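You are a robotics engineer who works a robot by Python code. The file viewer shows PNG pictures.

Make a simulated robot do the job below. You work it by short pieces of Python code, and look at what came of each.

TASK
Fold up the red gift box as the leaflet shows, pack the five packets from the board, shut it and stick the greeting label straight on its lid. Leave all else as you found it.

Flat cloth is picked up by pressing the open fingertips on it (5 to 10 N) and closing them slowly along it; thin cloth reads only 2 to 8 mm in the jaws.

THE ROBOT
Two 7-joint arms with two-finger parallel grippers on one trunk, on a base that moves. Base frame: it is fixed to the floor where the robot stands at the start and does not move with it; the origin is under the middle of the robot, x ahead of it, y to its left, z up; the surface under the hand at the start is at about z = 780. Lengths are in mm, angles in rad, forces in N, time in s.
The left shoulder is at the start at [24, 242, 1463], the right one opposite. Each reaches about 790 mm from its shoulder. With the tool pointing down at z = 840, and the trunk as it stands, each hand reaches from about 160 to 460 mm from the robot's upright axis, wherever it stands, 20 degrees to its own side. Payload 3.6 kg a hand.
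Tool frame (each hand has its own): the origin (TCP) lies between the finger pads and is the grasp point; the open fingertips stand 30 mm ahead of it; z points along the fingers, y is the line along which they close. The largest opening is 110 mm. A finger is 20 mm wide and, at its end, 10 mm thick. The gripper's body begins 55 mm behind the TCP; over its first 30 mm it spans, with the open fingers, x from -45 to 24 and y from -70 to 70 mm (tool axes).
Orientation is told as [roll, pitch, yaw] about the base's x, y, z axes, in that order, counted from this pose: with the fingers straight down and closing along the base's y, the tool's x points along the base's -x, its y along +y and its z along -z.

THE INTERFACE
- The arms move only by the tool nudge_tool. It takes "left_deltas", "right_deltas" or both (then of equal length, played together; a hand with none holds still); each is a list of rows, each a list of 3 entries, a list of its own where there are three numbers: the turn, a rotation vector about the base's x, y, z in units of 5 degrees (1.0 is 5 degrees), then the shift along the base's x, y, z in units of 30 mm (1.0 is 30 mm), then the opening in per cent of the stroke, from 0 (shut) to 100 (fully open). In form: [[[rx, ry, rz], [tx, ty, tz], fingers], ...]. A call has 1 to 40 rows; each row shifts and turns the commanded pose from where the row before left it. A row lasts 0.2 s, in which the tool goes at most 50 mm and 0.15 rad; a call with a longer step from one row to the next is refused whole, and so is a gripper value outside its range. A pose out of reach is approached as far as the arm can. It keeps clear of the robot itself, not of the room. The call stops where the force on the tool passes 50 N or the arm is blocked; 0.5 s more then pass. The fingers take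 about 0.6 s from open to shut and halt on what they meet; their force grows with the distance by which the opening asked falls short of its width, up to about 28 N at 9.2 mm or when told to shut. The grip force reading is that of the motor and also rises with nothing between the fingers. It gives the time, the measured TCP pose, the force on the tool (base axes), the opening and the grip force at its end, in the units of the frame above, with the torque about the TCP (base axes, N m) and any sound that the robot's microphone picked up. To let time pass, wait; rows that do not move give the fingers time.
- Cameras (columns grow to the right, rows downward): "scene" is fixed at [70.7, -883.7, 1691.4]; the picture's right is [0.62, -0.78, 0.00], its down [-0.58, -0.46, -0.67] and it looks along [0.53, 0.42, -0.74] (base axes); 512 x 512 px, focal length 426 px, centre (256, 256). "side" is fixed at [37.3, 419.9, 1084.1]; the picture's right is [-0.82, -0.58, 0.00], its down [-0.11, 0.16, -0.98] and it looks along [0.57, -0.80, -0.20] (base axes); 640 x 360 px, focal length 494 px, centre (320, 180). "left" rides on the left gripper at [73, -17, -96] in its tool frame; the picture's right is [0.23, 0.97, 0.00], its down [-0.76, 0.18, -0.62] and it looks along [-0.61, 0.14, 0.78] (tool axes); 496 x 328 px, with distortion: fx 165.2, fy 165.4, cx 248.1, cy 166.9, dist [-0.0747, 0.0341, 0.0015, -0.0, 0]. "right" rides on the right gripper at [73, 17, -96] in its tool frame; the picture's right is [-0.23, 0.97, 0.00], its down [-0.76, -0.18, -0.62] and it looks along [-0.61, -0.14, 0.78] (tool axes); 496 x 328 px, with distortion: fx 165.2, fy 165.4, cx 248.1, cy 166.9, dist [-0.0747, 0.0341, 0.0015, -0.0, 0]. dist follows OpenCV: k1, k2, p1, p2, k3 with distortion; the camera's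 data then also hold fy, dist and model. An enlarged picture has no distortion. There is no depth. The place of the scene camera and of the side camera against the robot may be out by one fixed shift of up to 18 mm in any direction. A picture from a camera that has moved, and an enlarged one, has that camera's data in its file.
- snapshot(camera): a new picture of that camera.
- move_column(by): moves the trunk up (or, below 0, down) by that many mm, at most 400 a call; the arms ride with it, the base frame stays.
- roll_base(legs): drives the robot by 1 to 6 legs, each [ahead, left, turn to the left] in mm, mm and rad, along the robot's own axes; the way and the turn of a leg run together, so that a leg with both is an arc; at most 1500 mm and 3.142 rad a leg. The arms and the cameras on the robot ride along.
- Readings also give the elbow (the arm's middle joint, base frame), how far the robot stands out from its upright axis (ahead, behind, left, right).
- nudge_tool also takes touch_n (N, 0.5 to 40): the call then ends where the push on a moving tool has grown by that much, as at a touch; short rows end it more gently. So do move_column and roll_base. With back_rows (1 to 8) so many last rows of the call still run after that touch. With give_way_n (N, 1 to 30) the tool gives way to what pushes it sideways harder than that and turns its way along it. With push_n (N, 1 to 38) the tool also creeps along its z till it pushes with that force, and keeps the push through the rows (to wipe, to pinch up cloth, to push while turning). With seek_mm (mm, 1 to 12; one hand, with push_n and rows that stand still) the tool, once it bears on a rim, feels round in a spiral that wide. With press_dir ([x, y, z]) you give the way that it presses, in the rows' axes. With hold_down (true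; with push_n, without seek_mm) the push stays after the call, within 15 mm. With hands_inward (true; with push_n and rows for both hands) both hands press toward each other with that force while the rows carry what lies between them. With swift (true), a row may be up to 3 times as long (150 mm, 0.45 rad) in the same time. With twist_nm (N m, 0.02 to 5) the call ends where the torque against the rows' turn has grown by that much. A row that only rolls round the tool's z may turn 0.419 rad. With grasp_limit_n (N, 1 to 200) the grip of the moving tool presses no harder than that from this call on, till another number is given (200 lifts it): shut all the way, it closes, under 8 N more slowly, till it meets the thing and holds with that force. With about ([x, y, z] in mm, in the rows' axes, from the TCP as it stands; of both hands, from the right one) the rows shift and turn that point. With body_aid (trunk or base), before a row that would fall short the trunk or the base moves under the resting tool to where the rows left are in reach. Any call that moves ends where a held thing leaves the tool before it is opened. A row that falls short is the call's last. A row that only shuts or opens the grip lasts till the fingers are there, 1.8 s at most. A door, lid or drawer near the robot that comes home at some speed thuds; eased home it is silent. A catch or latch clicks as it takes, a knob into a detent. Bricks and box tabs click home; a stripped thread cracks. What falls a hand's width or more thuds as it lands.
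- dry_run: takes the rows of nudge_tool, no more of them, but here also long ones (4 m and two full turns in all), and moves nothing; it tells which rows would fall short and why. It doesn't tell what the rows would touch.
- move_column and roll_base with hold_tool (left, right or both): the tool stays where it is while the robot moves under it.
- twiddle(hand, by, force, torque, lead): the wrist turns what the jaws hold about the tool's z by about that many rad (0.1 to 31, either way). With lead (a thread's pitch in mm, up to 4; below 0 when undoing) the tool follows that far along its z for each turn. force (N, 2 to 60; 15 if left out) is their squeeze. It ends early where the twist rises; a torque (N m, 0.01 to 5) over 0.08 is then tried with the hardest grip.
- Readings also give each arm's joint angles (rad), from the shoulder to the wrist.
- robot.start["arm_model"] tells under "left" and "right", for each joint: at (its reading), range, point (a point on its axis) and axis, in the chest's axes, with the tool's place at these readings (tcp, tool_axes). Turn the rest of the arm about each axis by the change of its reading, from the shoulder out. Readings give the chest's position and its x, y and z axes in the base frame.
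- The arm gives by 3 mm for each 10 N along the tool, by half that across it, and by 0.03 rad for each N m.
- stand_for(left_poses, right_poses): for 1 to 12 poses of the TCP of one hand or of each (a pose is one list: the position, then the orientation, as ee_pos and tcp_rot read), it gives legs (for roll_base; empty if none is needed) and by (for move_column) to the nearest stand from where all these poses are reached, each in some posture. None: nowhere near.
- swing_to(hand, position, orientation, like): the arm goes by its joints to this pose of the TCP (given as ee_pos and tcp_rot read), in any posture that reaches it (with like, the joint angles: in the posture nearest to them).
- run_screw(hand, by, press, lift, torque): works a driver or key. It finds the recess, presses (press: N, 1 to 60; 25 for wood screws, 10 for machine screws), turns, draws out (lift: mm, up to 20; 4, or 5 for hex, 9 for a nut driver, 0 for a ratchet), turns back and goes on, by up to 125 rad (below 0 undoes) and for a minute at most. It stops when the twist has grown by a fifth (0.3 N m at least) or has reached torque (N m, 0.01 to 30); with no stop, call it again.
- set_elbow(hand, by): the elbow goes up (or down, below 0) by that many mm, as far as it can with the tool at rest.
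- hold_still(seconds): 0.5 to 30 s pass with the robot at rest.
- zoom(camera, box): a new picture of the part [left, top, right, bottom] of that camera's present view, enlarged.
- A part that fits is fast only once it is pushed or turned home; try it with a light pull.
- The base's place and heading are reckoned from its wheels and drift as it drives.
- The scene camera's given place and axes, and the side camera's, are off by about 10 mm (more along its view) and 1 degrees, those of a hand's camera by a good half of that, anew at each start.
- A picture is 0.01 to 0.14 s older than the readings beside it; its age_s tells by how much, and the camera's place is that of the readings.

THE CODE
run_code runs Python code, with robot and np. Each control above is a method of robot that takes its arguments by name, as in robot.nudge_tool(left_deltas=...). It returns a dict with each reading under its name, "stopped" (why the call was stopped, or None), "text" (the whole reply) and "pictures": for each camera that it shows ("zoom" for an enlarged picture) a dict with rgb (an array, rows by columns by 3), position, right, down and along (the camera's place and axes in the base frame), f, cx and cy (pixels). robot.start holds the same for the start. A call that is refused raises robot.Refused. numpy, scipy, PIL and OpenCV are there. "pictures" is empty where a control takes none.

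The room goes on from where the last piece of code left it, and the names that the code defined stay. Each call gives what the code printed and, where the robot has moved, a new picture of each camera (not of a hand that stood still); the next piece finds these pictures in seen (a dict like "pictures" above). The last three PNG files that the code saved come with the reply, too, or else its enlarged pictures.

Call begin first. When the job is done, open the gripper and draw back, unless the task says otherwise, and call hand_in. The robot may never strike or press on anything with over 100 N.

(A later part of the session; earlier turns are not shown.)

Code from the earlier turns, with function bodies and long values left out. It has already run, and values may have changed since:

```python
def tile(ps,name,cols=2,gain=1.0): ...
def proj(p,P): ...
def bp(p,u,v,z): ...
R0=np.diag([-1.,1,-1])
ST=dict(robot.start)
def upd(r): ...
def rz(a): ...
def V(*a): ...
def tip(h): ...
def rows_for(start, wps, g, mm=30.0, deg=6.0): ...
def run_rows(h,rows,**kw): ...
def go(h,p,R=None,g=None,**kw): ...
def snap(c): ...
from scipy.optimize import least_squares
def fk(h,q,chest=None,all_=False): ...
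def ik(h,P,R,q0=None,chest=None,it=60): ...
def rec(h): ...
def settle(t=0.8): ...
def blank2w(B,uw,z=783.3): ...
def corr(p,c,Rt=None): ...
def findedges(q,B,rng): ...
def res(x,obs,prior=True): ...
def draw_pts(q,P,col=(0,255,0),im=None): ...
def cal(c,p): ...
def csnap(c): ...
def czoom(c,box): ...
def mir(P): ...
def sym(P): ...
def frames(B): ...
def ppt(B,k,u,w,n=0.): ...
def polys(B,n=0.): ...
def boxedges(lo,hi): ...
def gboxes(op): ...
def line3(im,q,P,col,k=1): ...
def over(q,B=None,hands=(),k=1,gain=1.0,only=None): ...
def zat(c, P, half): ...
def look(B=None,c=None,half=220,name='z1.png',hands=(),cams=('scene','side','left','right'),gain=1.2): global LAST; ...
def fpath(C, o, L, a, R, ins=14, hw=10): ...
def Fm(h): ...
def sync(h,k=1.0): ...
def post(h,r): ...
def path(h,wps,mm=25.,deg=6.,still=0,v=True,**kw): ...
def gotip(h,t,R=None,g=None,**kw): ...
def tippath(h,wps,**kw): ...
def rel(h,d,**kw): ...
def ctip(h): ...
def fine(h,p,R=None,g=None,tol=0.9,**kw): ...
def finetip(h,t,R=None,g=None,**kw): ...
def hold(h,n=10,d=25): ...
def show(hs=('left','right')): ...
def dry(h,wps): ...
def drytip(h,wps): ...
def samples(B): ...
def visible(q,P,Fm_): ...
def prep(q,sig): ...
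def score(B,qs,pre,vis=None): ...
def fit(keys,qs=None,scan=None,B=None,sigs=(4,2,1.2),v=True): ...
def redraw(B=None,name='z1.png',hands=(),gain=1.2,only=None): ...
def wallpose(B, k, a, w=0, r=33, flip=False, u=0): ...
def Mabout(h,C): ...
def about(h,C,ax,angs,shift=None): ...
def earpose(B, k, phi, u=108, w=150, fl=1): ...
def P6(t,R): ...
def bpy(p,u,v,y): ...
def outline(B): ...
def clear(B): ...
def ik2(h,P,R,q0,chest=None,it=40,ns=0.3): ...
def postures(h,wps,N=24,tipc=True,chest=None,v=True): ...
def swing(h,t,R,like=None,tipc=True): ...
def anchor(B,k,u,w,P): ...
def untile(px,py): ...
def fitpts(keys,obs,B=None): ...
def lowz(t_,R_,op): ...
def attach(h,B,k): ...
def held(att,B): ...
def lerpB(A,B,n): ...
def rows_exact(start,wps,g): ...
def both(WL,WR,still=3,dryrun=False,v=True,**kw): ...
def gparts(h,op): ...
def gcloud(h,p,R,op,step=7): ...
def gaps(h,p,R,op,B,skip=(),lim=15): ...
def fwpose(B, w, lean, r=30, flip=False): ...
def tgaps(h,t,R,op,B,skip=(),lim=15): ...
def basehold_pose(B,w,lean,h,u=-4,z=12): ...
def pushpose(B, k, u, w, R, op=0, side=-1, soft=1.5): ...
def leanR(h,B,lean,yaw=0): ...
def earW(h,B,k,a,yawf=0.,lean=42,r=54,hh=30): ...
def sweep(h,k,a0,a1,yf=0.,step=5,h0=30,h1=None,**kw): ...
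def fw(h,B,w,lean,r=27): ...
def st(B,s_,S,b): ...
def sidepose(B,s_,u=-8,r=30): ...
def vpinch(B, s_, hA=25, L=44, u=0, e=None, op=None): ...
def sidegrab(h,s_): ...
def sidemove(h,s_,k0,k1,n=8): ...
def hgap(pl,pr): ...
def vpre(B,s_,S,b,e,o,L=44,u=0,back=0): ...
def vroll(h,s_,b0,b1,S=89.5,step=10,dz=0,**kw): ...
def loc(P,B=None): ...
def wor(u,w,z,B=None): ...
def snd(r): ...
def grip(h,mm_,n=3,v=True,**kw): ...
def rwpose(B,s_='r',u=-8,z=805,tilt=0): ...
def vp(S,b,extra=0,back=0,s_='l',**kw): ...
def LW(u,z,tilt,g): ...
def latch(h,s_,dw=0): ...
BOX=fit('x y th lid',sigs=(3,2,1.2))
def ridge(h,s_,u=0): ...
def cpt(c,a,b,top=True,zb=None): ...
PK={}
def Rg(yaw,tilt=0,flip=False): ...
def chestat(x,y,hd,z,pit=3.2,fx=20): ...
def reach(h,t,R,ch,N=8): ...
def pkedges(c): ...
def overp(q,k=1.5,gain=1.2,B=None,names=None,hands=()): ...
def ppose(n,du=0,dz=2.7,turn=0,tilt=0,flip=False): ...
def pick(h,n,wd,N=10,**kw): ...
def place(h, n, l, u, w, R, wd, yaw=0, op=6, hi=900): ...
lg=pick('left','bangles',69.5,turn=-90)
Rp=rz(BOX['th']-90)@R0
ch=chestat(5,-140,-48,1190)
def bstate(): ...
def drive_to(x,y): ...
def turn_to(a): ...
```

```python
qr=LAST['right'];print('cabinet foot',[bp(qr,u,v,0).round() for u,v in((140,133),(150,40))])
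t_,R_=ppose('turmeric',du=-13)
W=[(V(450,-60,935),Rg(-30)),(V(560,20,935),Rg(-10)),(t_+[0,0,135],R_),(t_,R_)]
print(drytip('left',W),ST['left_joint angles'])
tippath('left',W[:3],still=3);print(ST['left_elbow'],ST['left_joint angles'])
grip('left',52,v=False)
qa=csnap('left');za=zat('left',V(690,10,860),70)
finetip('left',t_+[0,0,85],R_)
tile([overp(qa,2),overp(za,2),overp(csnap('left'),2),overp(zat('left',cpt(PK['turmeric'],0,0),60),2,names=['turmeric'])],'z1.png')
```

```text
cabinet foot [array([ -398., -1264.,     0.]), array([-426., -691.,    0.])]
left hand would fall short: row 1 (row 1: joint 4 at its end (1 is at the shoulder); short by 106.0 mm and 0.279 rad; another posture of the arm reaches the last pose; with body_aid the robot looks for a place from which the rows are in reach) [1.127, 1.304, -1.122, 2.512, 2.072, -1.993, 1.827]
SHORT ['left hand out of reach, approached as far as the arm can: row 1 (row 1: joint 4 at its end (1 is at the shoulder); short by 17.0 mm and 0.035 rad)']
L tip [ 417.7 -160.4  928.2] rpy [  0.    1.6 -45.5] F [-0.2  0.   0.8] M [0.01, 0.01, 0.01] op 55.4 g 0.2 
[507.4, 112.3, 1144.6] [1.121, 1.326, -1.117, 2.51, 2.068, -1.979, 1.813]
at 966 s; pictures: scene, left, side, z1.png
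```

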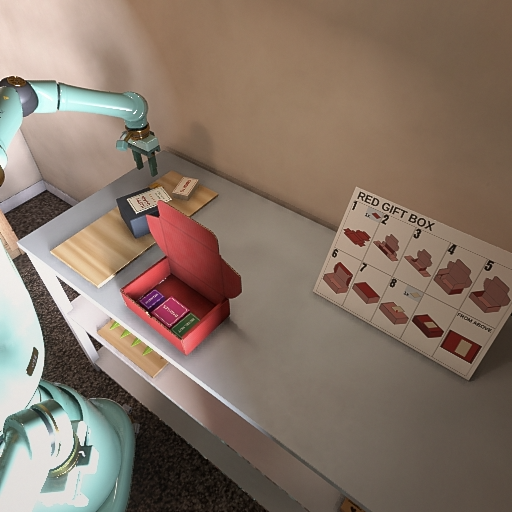

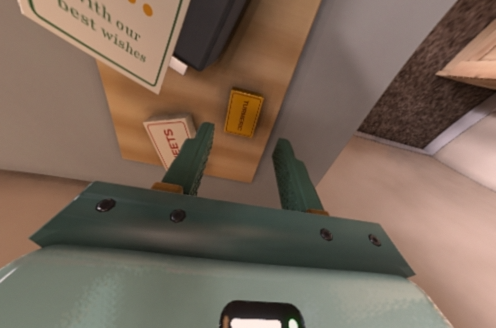

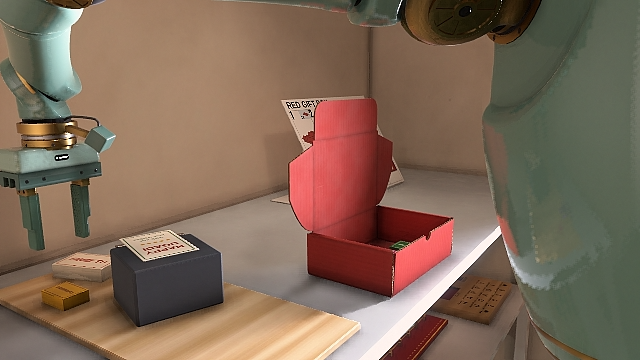

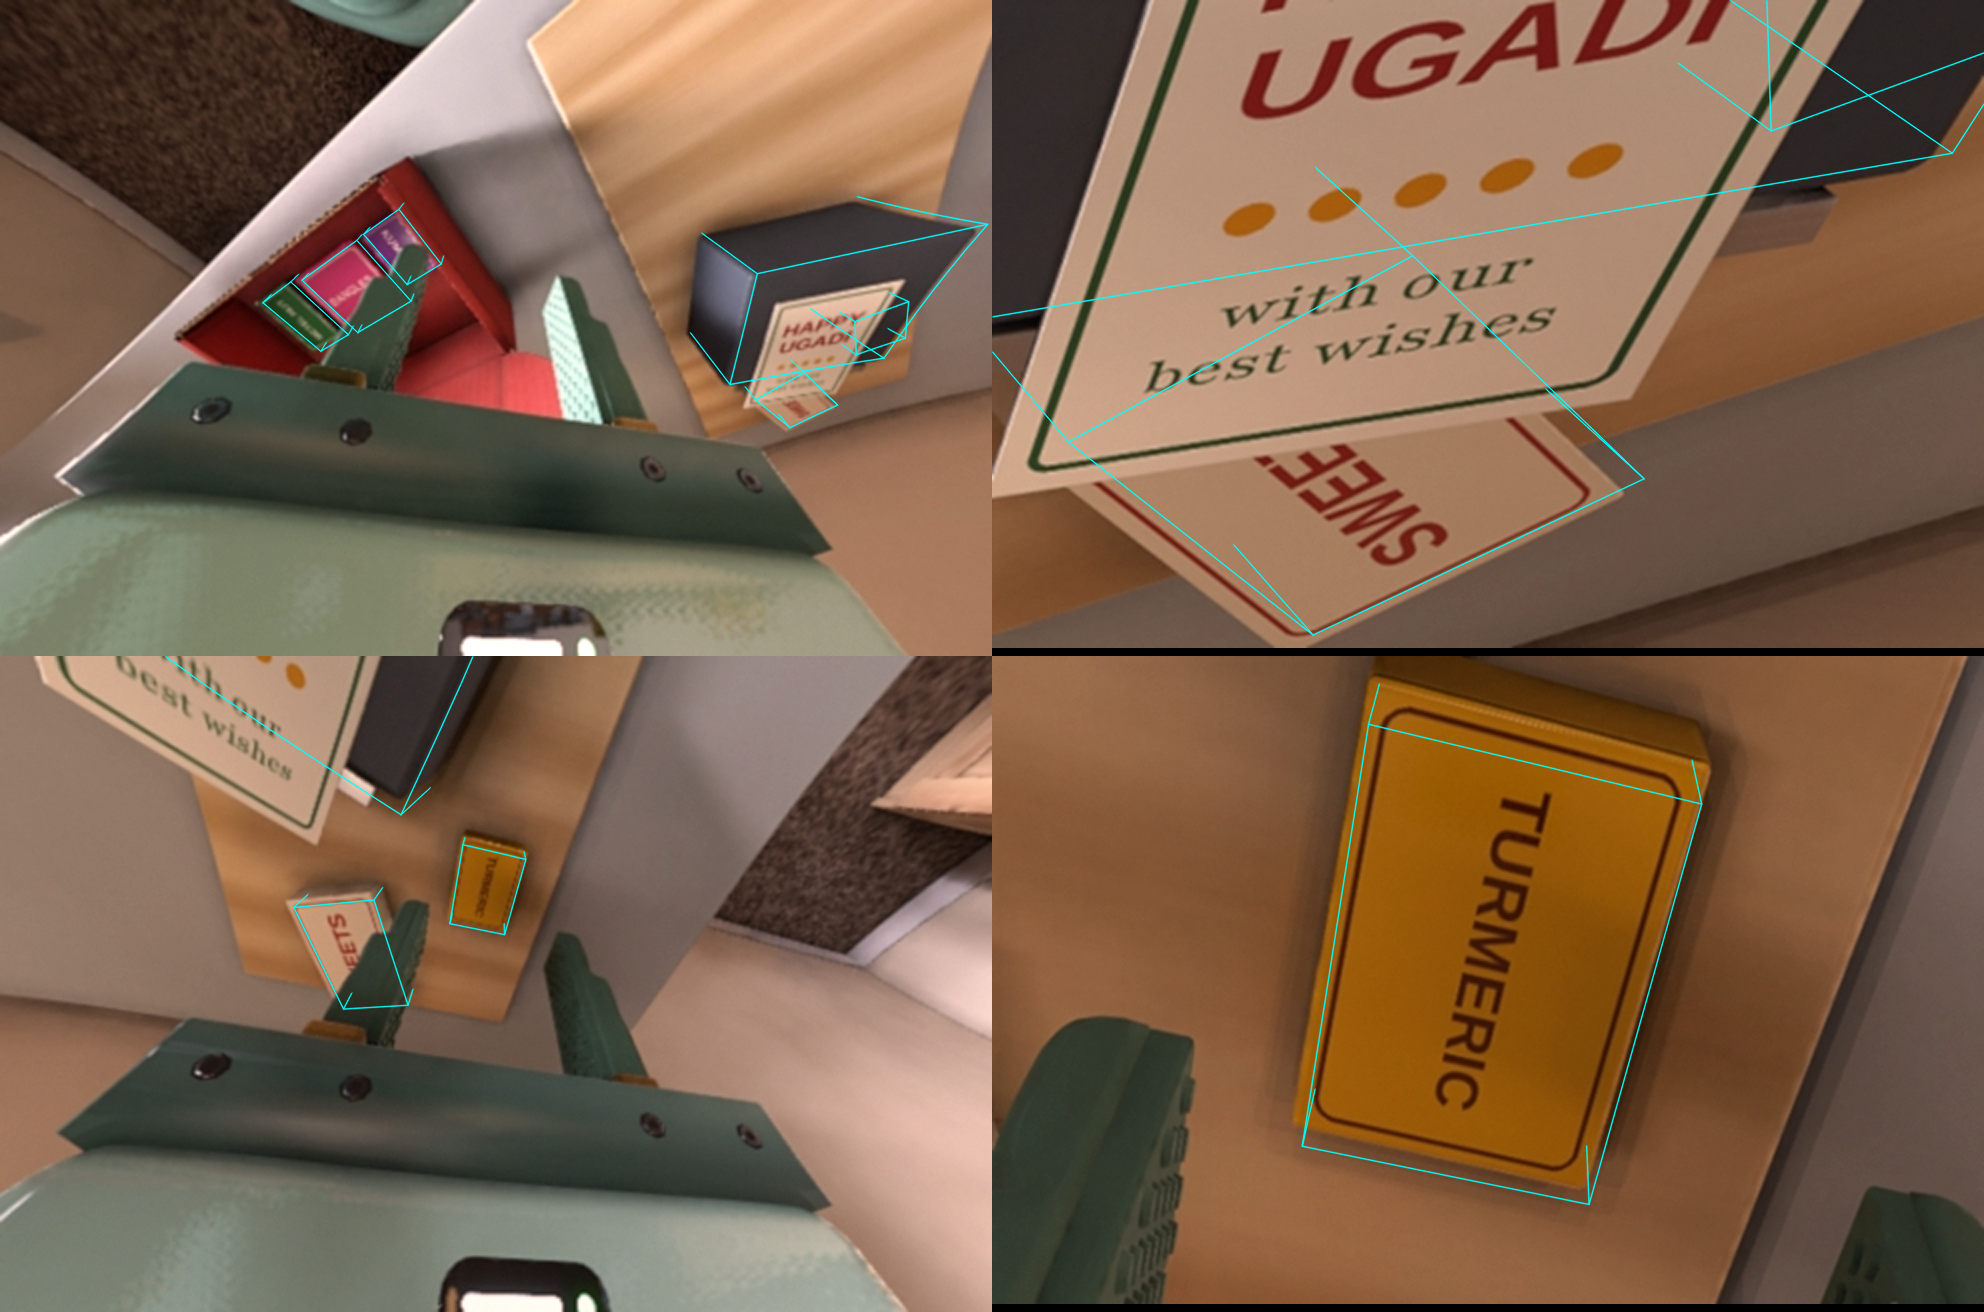

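```python
class Short(Exception): pass
_post=post
def post(h,r):
    _post(h,r)
    if any(h+' hand' in l and ('reach' in l or 'short' in l) for l in r['text'].split('\n')): show(h);raise Short(h)
def fitpk(n,q,obs,keys=(0,1,2),k=2,off=(0,0)):
    c0=PK[n].copy()
    def f(y):
        c=c0.copy();c[list(keys)]=y
        return np.concatenate([proj(q,cpt(c,a,b))[0]-[(px-off[0])/k,(py-off[1])/k] for a,b,px,py in obs])
    r=least_squares(f,c0[list(keys)]);PK[n][list(keys)]=r.x;print(n,PK[n].round(1),'moved',(PK[n]-c0).round(1),'rms',np.sqrt(np.mean(r.fun**2)).round(1))
q=zat('left',cpt(PK['turmeric'],0,0),60)
fitpk('turmeric',q,[(-1,-1,1369,675),(-1,1,1710,770),(1,1,1583,1188),(1,-1,1295,1123)],keys=(0,1,2,3,4),off=(992,656))
look(BOX,half=170,cams=('scene','side'));_=fit('x y th lid',sigs=(3,2,1.2))
t_,R_=ppose('turmeric',du=-13);finetip('left',t_+[0,0,35],R_)
q=zat('left',cpt(PK['turmeric'],0,0),60)
tile([overp(q,2,names=['turmeric']),over(zat('side',V(690,60,850),90),k=1.5)],'z1.png')
```

```text
turmeric [720.7  96.9   1.8  54.5  38.4 807.2 791. ] moved [-3.5 -1.1 -1.2  1.8  0.4  0.   0. ] rms 0.8
{'x': 438.0, 'y': -307.1, 'th': -1.4, 'lid': 0.9} 738
at 970 s; pictures: scene, left, side, z1.png
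```

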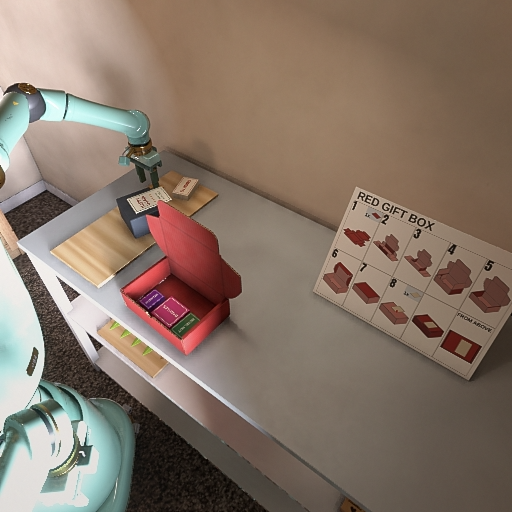

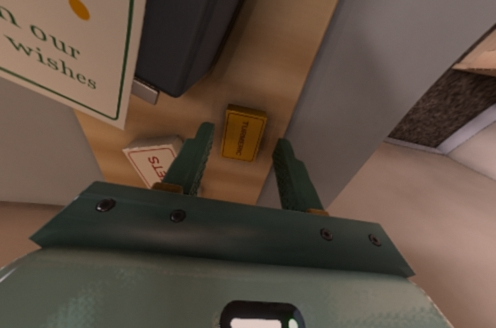

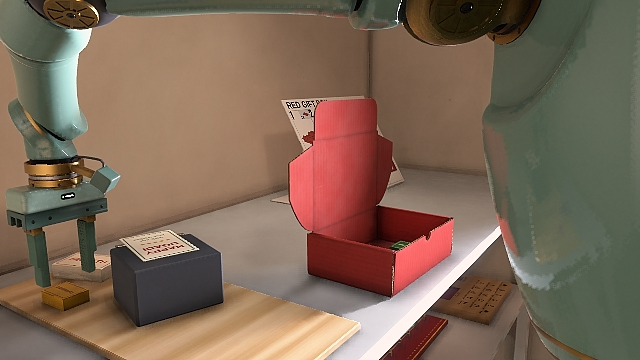

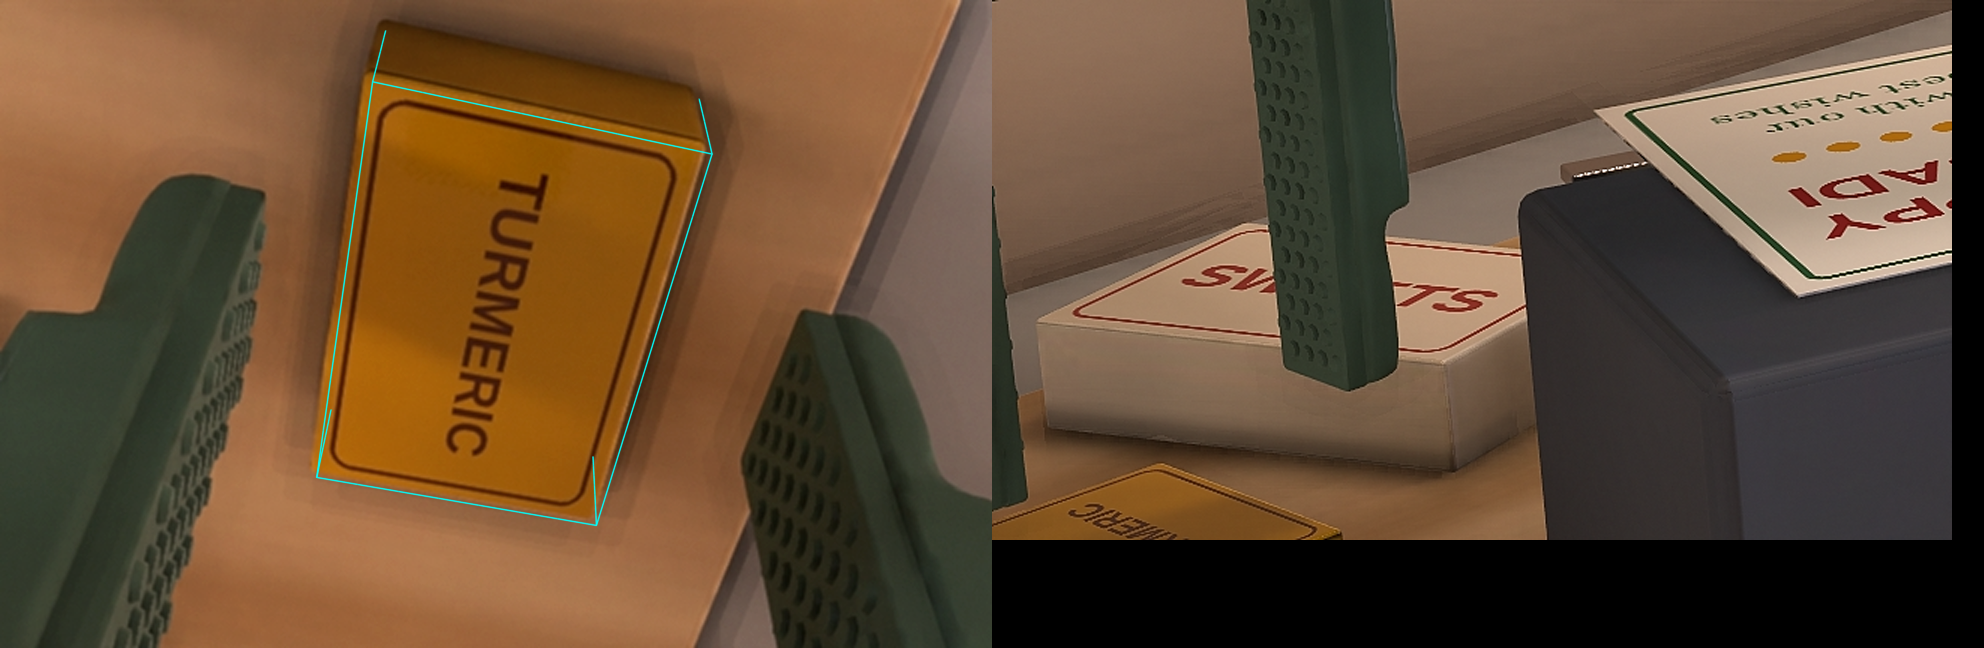

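```python
PK['turmeric'][0]-=0.8
lt=pick('left','turmeric',38.4,du=-13);print(lt)
assert ST['left_opening']>33
rel('left',[0,3,25],mm=8,still=2,v=False);rel('left',[0,5,115],v=False)
gotip('left',V(570,70,935),Rg(-1.5),still=2)
def turn_hold(a,h='left'):
    r=upd(robot.roll_base(legs=[[0.,0.,float(np.radians(a)-bstate()[2])]],hold_tool=h));print(r['stopped'],bstate(),np.degrees(bstate()[2]));settle(0.6);sync('left');sync('right');return r
turn_hold(-19);show('left');print(ST['left_elbow'],ST['left_joint angles'])
W=[(V(430,-50,935),Rg(-1.5)),(wor(-20,60,930),Rg(-1.5)),(wor(18,60,900),Rg(-1.5)),(wor(18,60,786),Rg(-1.5))]
print(drytip('left',W))
```

```text
L tip [707.4  96.2 793.1] rpy [ 0.  -0.1  2.1] F [-0.3  0.   0.1] M [-0.02, -0.01, 0.01] op 50.8 g 0.0 
L tip [707.2  96.3 793.2] rpy [0.1 0.  2. ] F [-0.2 -0.1 -0.6] M [-0.01, 0.0, 0.02] op 37.6 g 7.8 
[-12.7   0.   32.2]
L tip [569.9  68.5 934.9] rpy [ 0.  -0.2 -1.5] F [0.8 0.9 0. ] M [-0.03, 0.01, -0.02] op 0.0 g 9.5 
None [   5.4 -141.8   -0.3] -19.19408613688258
L tip [570.2  70.  935. ] rpy [ 0.3  0.1 -1.5] F [ 0.4 -0.6  0. ] M [0.01, -0.04, -0.03] op 0.0 g 8.9 
[369.7, 273.9, 1122.8] [1.148, 1.133, -0.962, 1.784, 2.086, -2.11, 1.597]
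every row is in reach
at 986 s; pictures: scene, right, left, side
```

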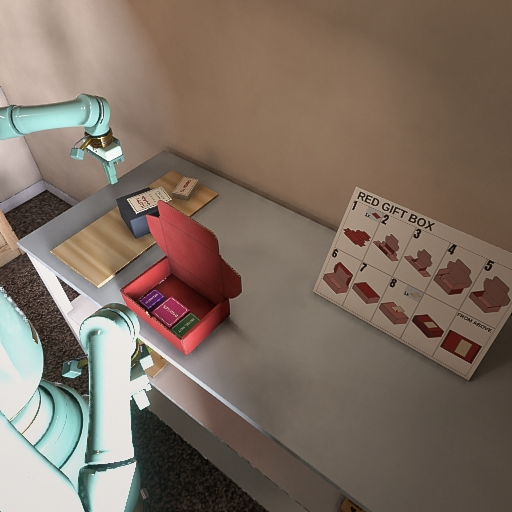

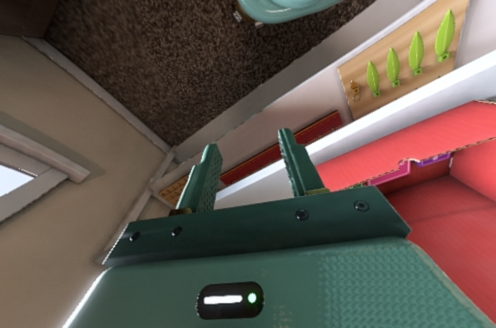

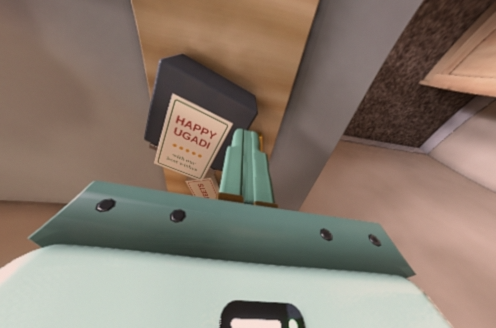

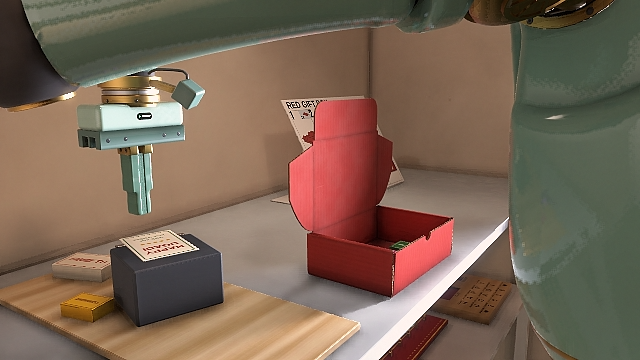

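```python
grip('left',60,v=False)
qd2=zat('side',V(700,90,810),90);qs2=zat('scene',V(700,80,830),110);ql2=zat('left',V(690,90,805),90)
tile([overp(qd2,1.5,names=['turmeric']),overp(qs2,1.1,names=['turmeric']),overp(ql2,2,names=['turmeric'])],'z1.png')
```

```text
at 987 s; pictures: scene, left, side, z1.png
```

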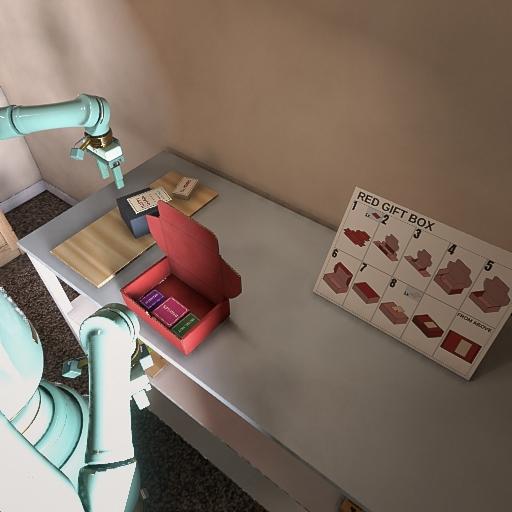

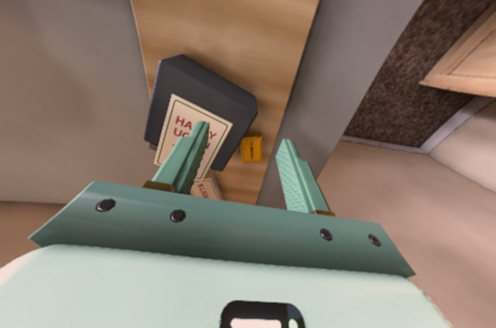

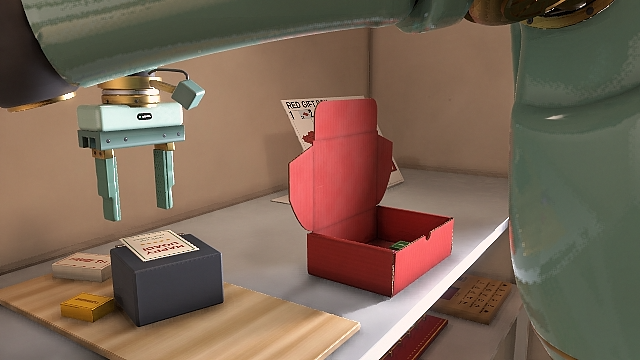

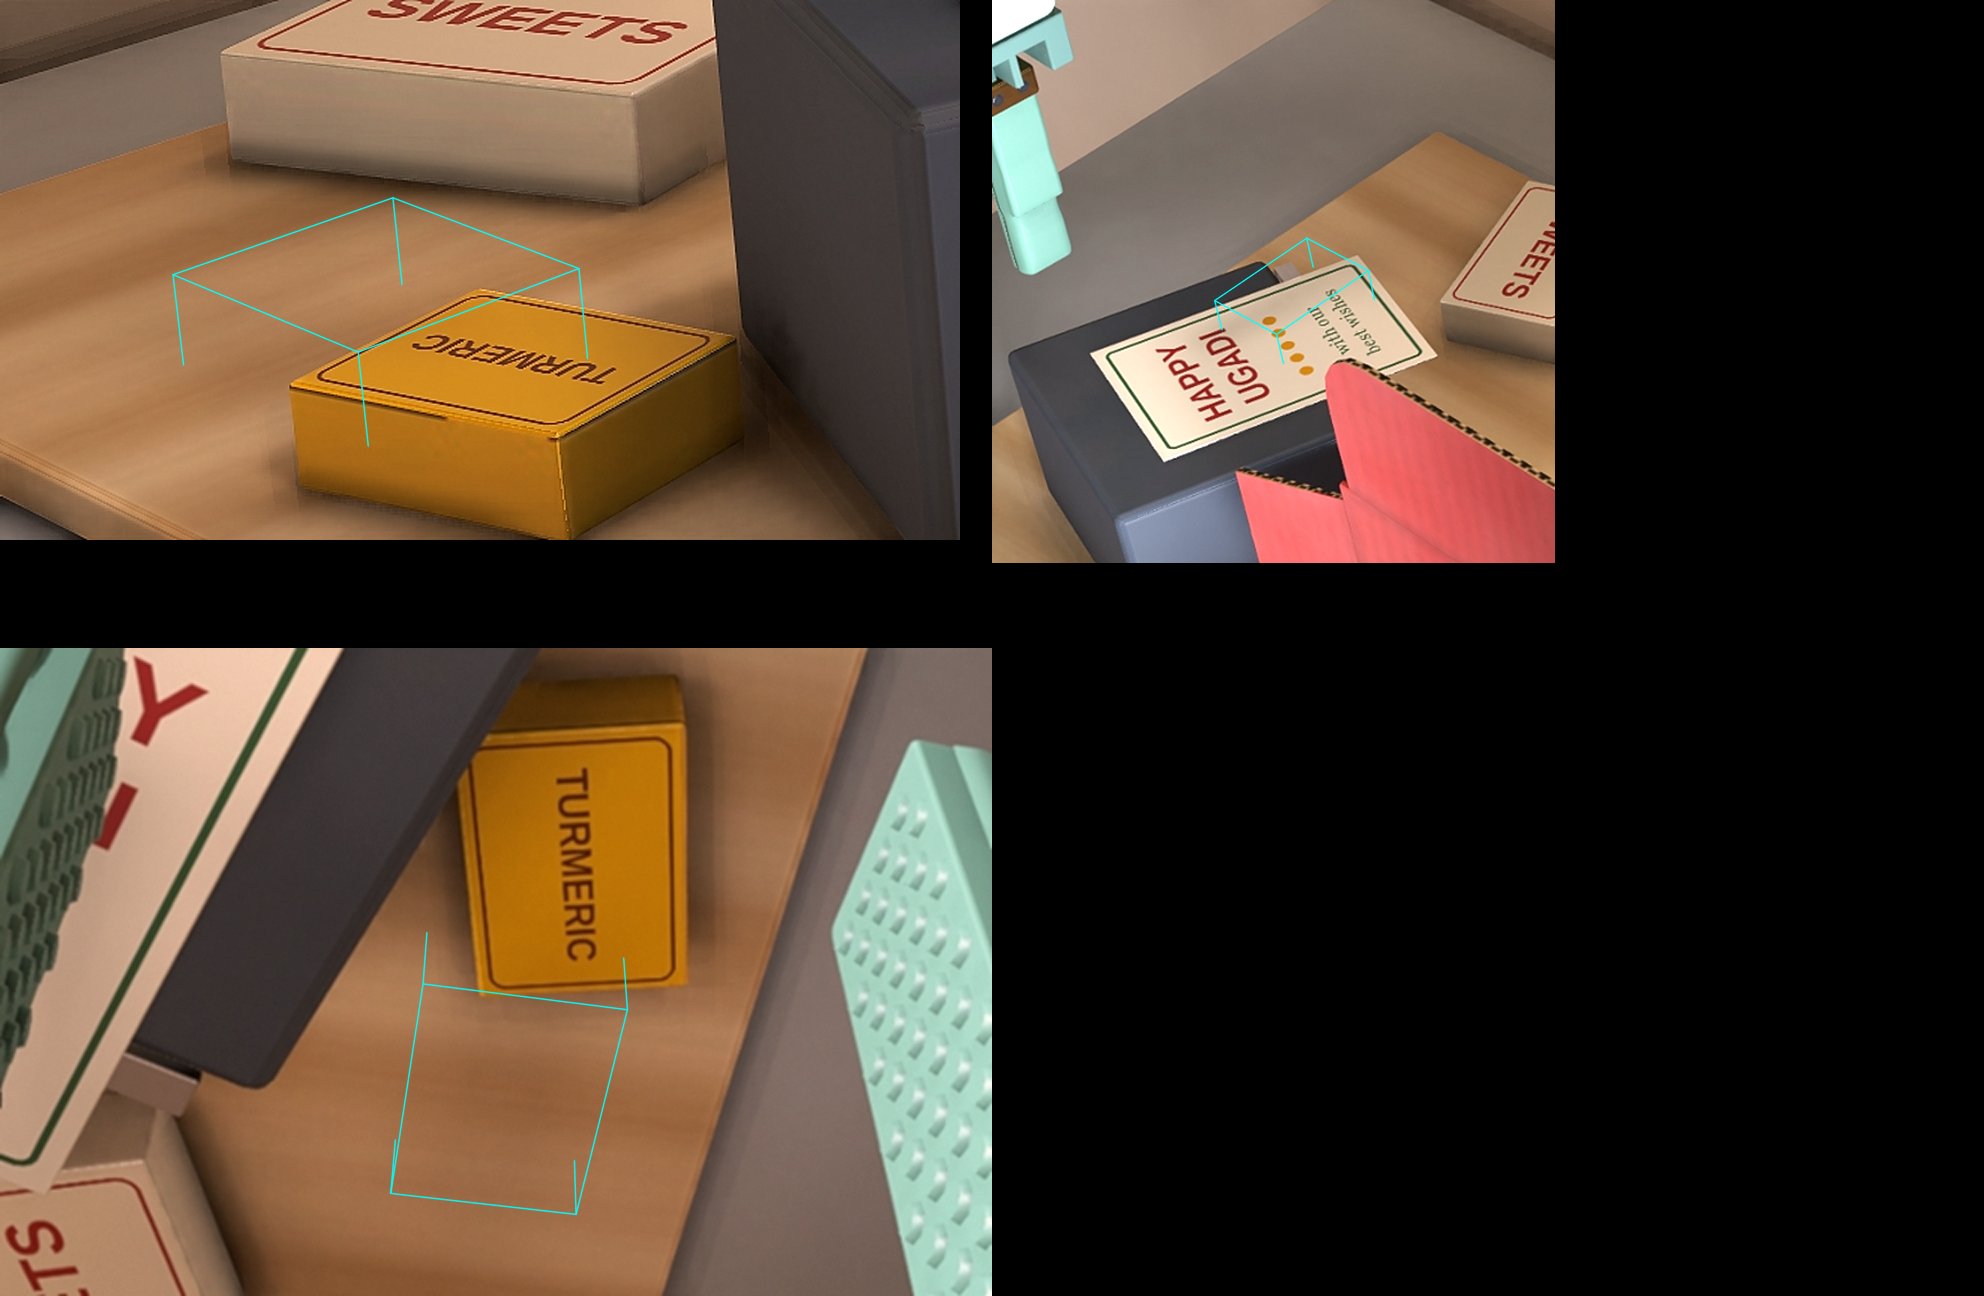

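```python
c_old=PK['turmeric'].copy()
fitpk('turmeric',qd2,[(1,-1,480,289),(-1,-1,738,337),(-1,1,557,436),(1,1,290,386)],k=1.5);c_side=PK['turmeric'].copy()
fitpk('turmeric',ql2,[(-1,1,686,722),(1,1,687,984),(1,-1,480,996)],off=(0,648))
gotip('left',V(650,115,905),Rg(0),60/1.1,still=3)
q1=csnap('left');q2=zat('left',V(645,85,830),95)
tile([overp(q1,2,names=['turmeric','disp','sweets']),overp(q2,2,names=['turmeric','disp'])],'z1.png')
```

```text
turmeric [668.5 102.3  14.4  54.5  38.4 807.2 791. ] moved [-51.4   5.4  12.6   0.    0.    0.    0. ] rms 1.4
turmeric [662.6  99.3  14.6  54.5  38.4 807.2 791. ] moved [-5.9 -3.   0.1  0.   0.   0.   0. ] rms 0.3
L tip [648.1 114.1 905.9] rpy [-0.2  0.3 -0.1] F [ 0.4  0.8 -0.4] M [-0.02, 0.01, -0.02] op 60.1 g 0.0
at 989 s; pictures: scene, left, side, z1.png
```

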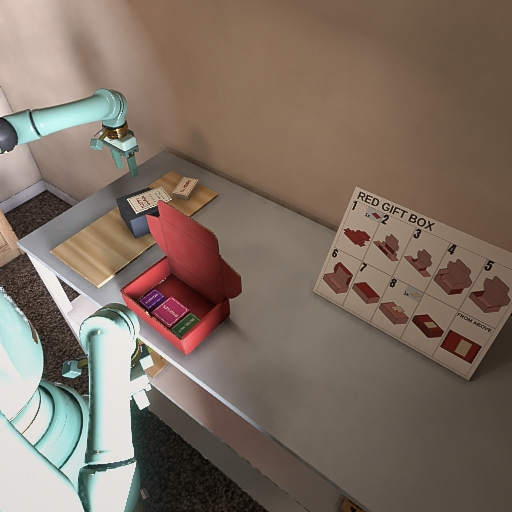

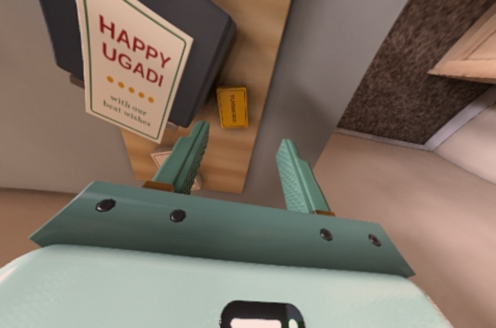

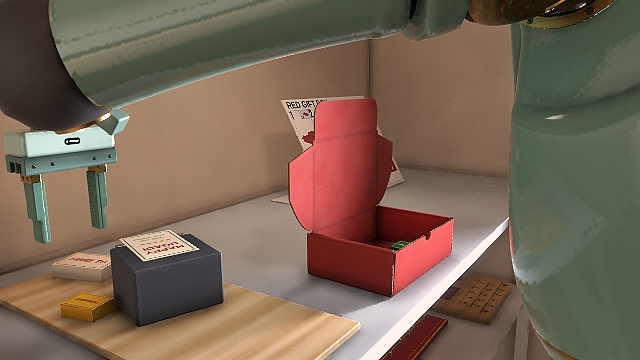

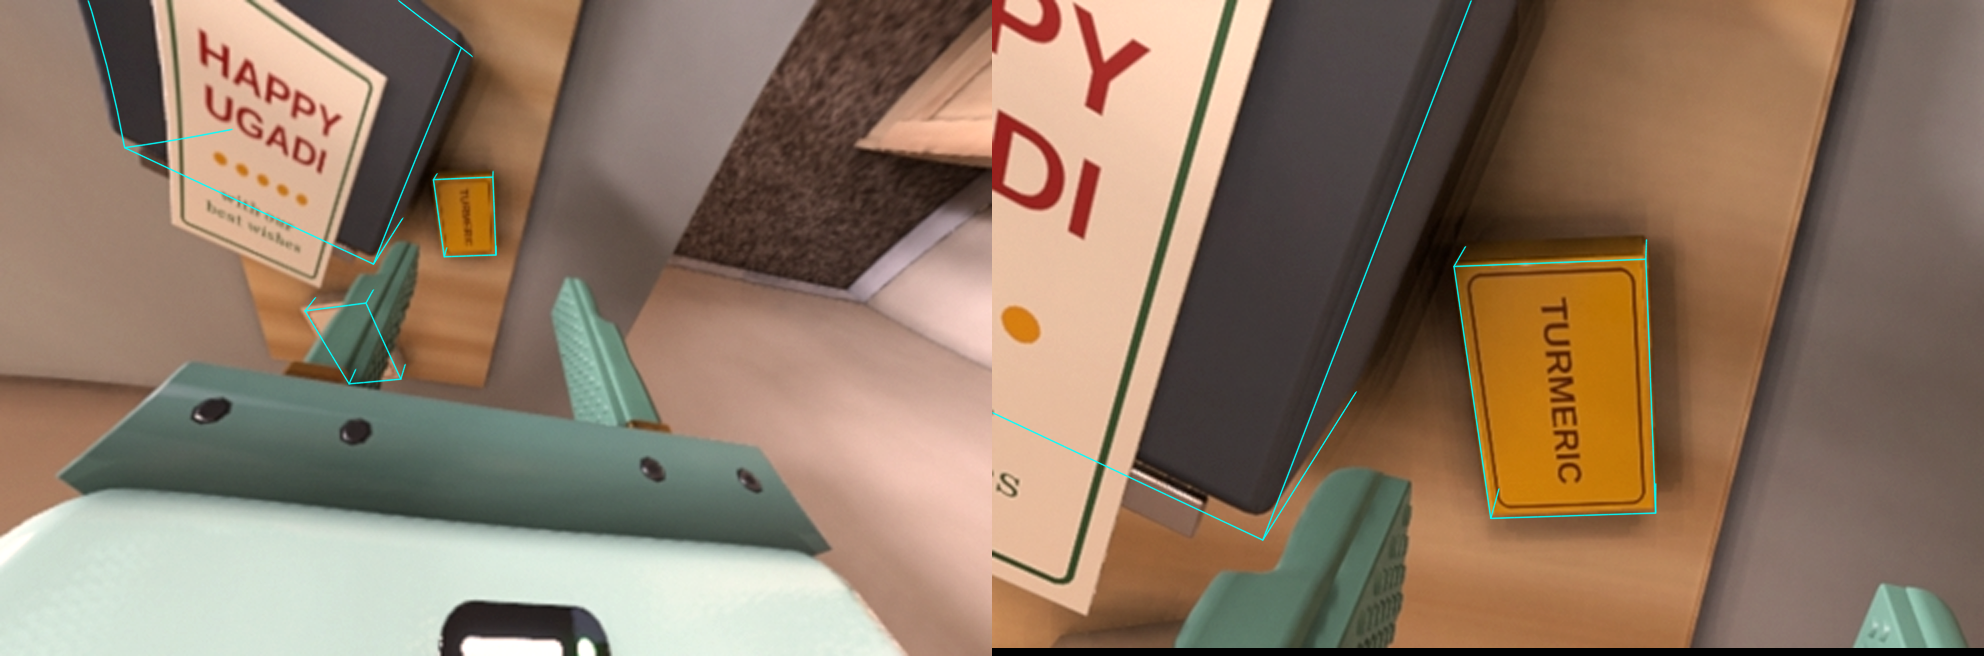

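```python
PK['disp'][0]-=3
t_,R_=ppose('turmeric',du=6,dz=2.2)
t2=V(693,110,t_[2]+2);R2=Rg(0)
print(drytip('left',[(t_+[0,0,90],R_),(t_,R_),(t2,R2)]))
finetip('left',t_+[0,0,90],R_,46/1.1);finetip('left',t_+[0,0,22],R_,touch_n=3,mm=8);show('left')
qa=zat('left',cpt(PK['turmeric'],0,0),60)
tile([overp(qa,2,names=['turmeric','disp']),over(zat('side',V(660,90,830),80),k=1.5)],'z1.png')
```

```text
every row is in reach
L tip [668.6 100.4 814.5] rpy [ 0.2 -0.2 14.8] F [0.2 0.1 0.6] M [-0.02, -0.02, 0.01] op 45.8 g 0.1
at 999 s; pictures: scene, left, side, z1.png
```

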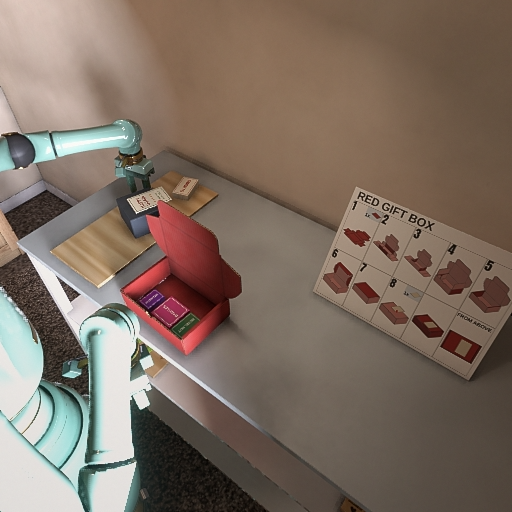

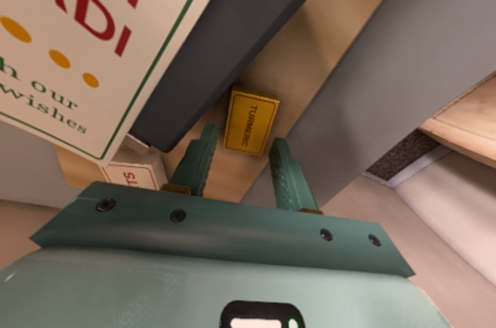

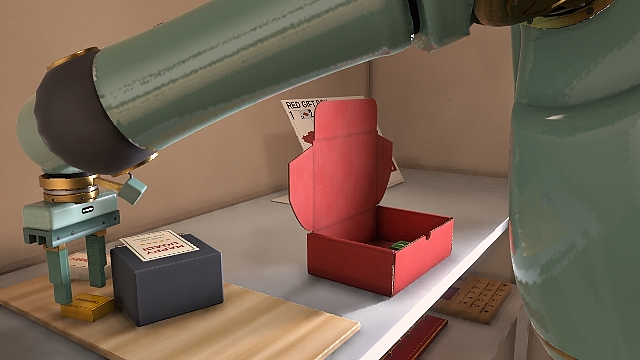

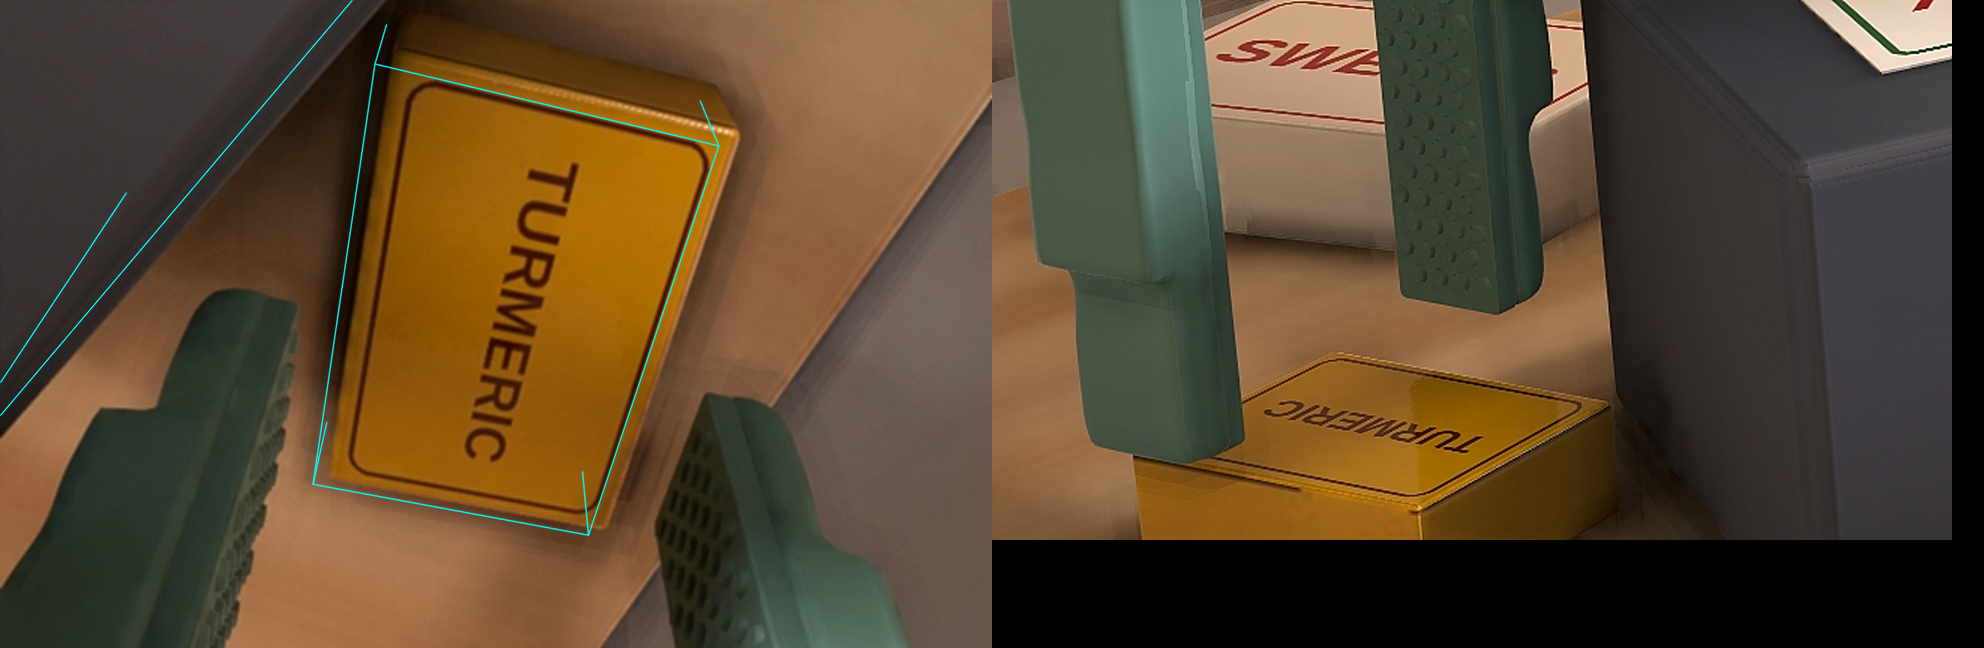

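```python
fitpk('turmeric',qa,[(-1,-1,395,47),(-1,1,740,131),(1,1,607,527),(1,-1,332,474)])
t_,R_=ppose('turmeric',du=6,dz=2.2)
finetip('left',t_+[0,0,20],R_);r=gotip('left',t_,R_,touch_n=3,mm=4,still=2)
assert tip('left')[2]<796
grip('left',0,n=6,grasp_limit_n=20)
r=rel('left',[0,0,4],still=2)
t2=V(693,108,ctip('left')[2]);r=gotip('left',t2,Rg(0),mm=6,deg=3,still=2)
za=zat('side',V(680,100,810),60)
r=rel('left',[0,0,-7],touch_n=2.5,mm=2)
p=tip('left');PK['turmeric'][:3]=[p[0]-6,p[1],0]
grip('left',50,n=4);rel('left',[0,0,25],mm=8,v=False)
t_,R_=ppose('turmeric',du=0,dz=2.0,tilt=9);finetip('left',t_+[0,0,25],R_)
qa=zat('left',cpt(PK['turmeric'],0,0),60)
tile([overp(qa,2,names=['turmeric','disp']),over(za,k=1.5)],'z1.png')
```

```text
turmeric [660.1 100.6  14.8  54.5  38.4 807.2 791. ] moved [-2.5  1.4  0.2  0.   0.   0.   0. ] rms 0.6
L tip [664.7 101.1 792.3] rpy [-0.4  0.2 14.8] F [ 0.  -0.1 -0.8] M [0.0, 0.02, 0.01] op 45.8 g 0.1 
L tip [665.1 101.4 792.8] rpy [-0.2 -0.2 14.7] F [-0.8  0.7  1.4] M [-0.01, 0.0, 0.03] op 37.2 g 16.4 
L tip [666.2 101.2 796.1] rpy [-0.2 -0.2 14.7] F [-0.1  0.1 -0.1] M [0.02, -0.01, 0.0] op 37.2 g 16.1 
L tip [693.6 108.2 796.3] rpy [ 0.2 -0.3  0.1] F [-0.9 -0.8 -0.9] M [0.0, 0.01, 0.01] op 37.2 g 16.3 
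L tip [694.1 107.3 795.2] rpy [ 0.1 -0.4  0.1] F [-0.4 -0.2  1.1] M [-0.03, 0.0, 0.0] op 37.2 g 16.7 STOP: stopped in row 4 (left hand): the force on the tool changed by as much
L tip [692.2 107.4 794.2] rpy [ 0.1 -0.3  0.1] F [ 0.3  0.4 -0.3] M [0.0, 0.01, -0.03] op 50.4 g 0.1
at 1015 s; pictures: scene, left, side, z1.png
```

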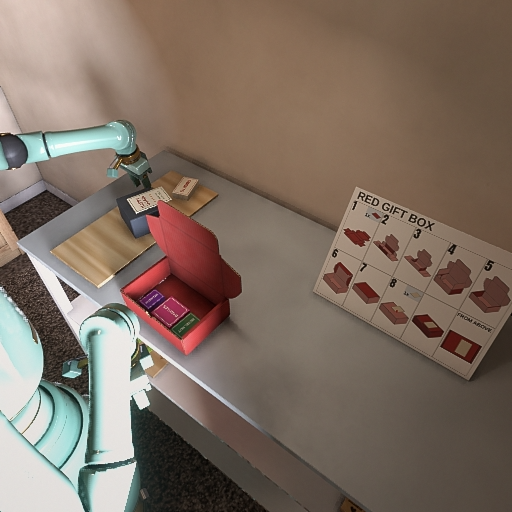

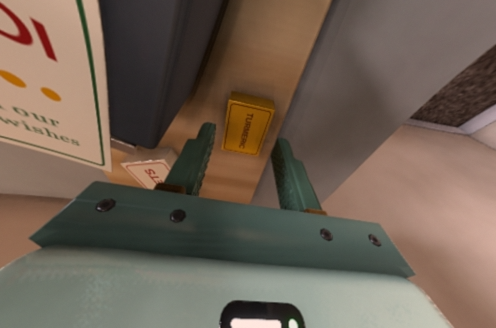

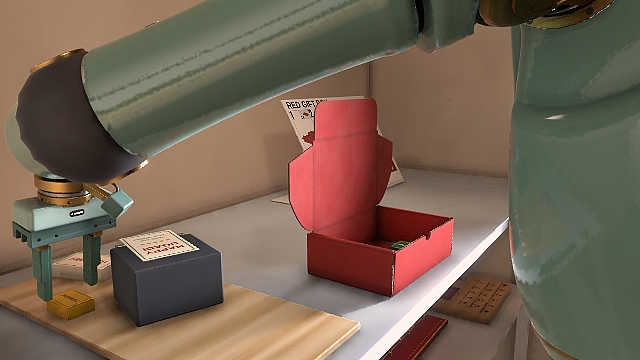

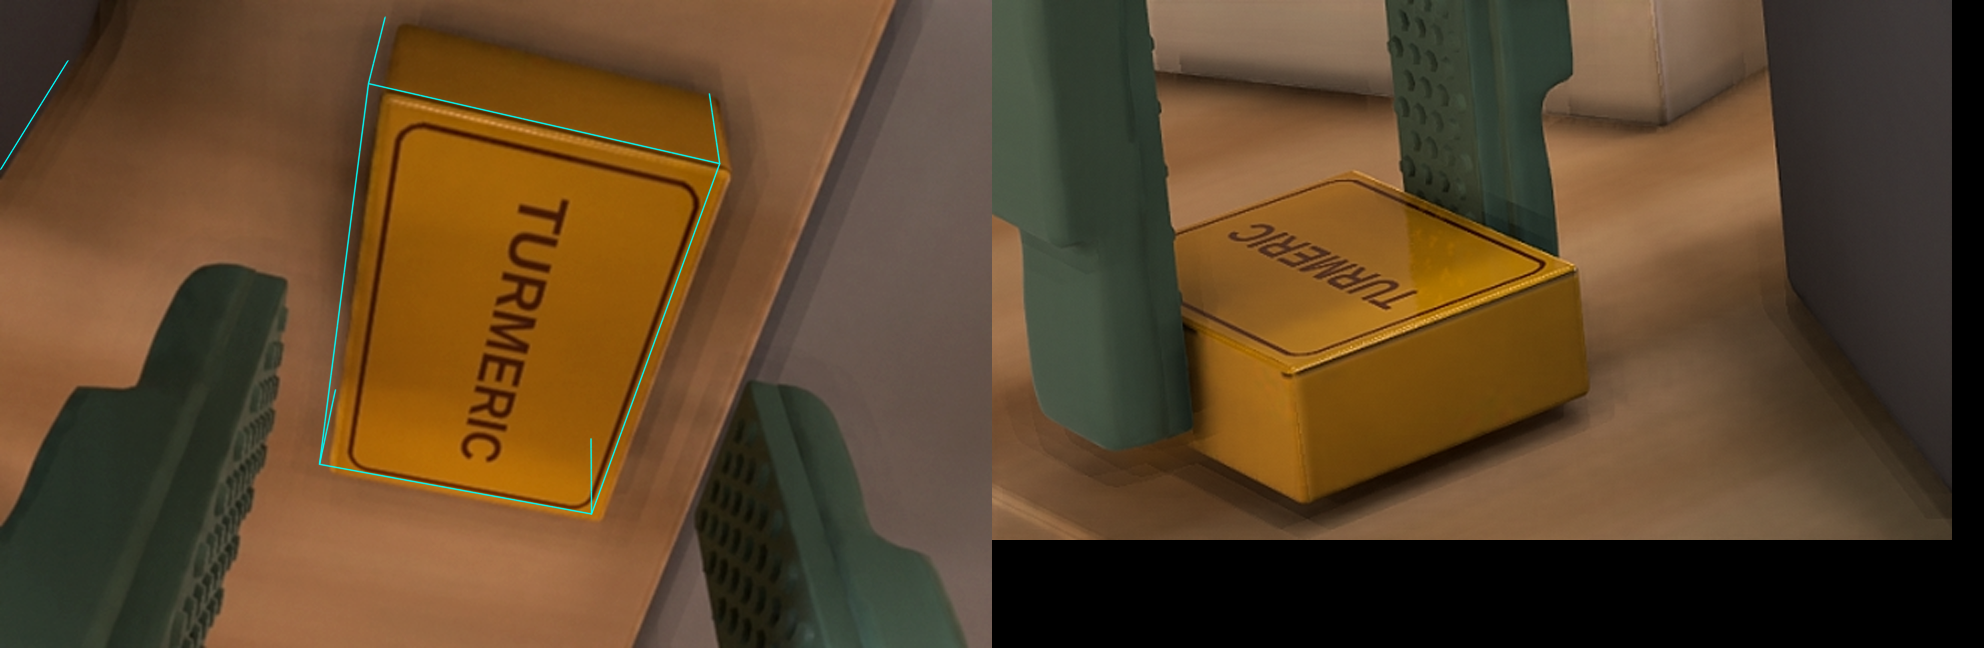

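```python
PK['turmeric'][0]+=0.8;PK['turmeric'][1]+=1.2
def ck(r,h='left',wd=None):
    if r['stopped'] or (wd and abs(ST[h+'_opening']-wd)>4): show(h);print(r['stopped']);raise Short('stopped')
    return r
lt=pick('left','turmeric',38.4,N=20,du=0,dz=2.0,tilt=9);print(lt)
ck(rel('left',[0,0,10],mm=4,still=2),wd=38)
za=zat('side',tip('left'),60)
ck(rel('left',[0,4,30],mm=8,still=2,v=False),wd=38);ck(rel('left',[0,4,90],mm=15,still=2),wd=38)
Rp=Rg(BOX['th'],9)
for P in (V(560,70,930),V(430,-50,930),wor(-10,62,915)): ck(gotip('left',P,Rp,mm=18,v=False),wd=38)
ck(gotip('left',wor(15,62,890),Rp,still=3));print(ST['left_elbow'])
look(BOX,half=150,cams=('scene','side','left'));Bh=fit('x y th',qs=[LAST['left']],sigs=(3,2,1.2))
tile([overp(LAST['left'],2,B=Bh,names=['betel','kumkum','bangles']),over(za,k=1.3),over(LAST['side'],k=1.3),over(LAST['scene'],k=1.3)],'z1.png')
```

```text
L tip [688.5 108.8 796.1] rpy [-0.2 -9.1 -0.1] F [ 0.  -0.8  0. ] M [0.0, -0.03, 0.03] op 51.3 g 0.0 
L tip [688.7 108.7 795.4] rpy [-0.2 -9.  -0.1] F [-0.2 -0.1 -0.6] M [0.0, 0.05, -0.01] op 37.1 g 18.9 
[ 0.5  0.  34.4]
L tip [688.2 109.6 804.8] rpy [-0.2 -9.  -0.1] F [-0.6  0.1 -0.2] M [-0.01, 0.0, -0.01] op 37.1 g 18.5 
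L tip [687.5 116.1 924.5] rpy [-0.2 -9.  -0.1] F [ 0.1  0.3 -0.5] M [-0.02, 0.01, -0.01] op 37.1 g 18.6 
L tip [ 453.1 -245.   890.4] rpy [ 0.  -9.4 -1.4] F [-0.4  0.9 -0.4] M [0.02, -0.01, 0.01] op 37.1 g 18.9 
[434.6, 42.8, 1066.3]
{'x': 435.4, 'y': -308.9, 'th': -1.7} 195
at 1035 s; pictures: scene, left, side, z1.png
```

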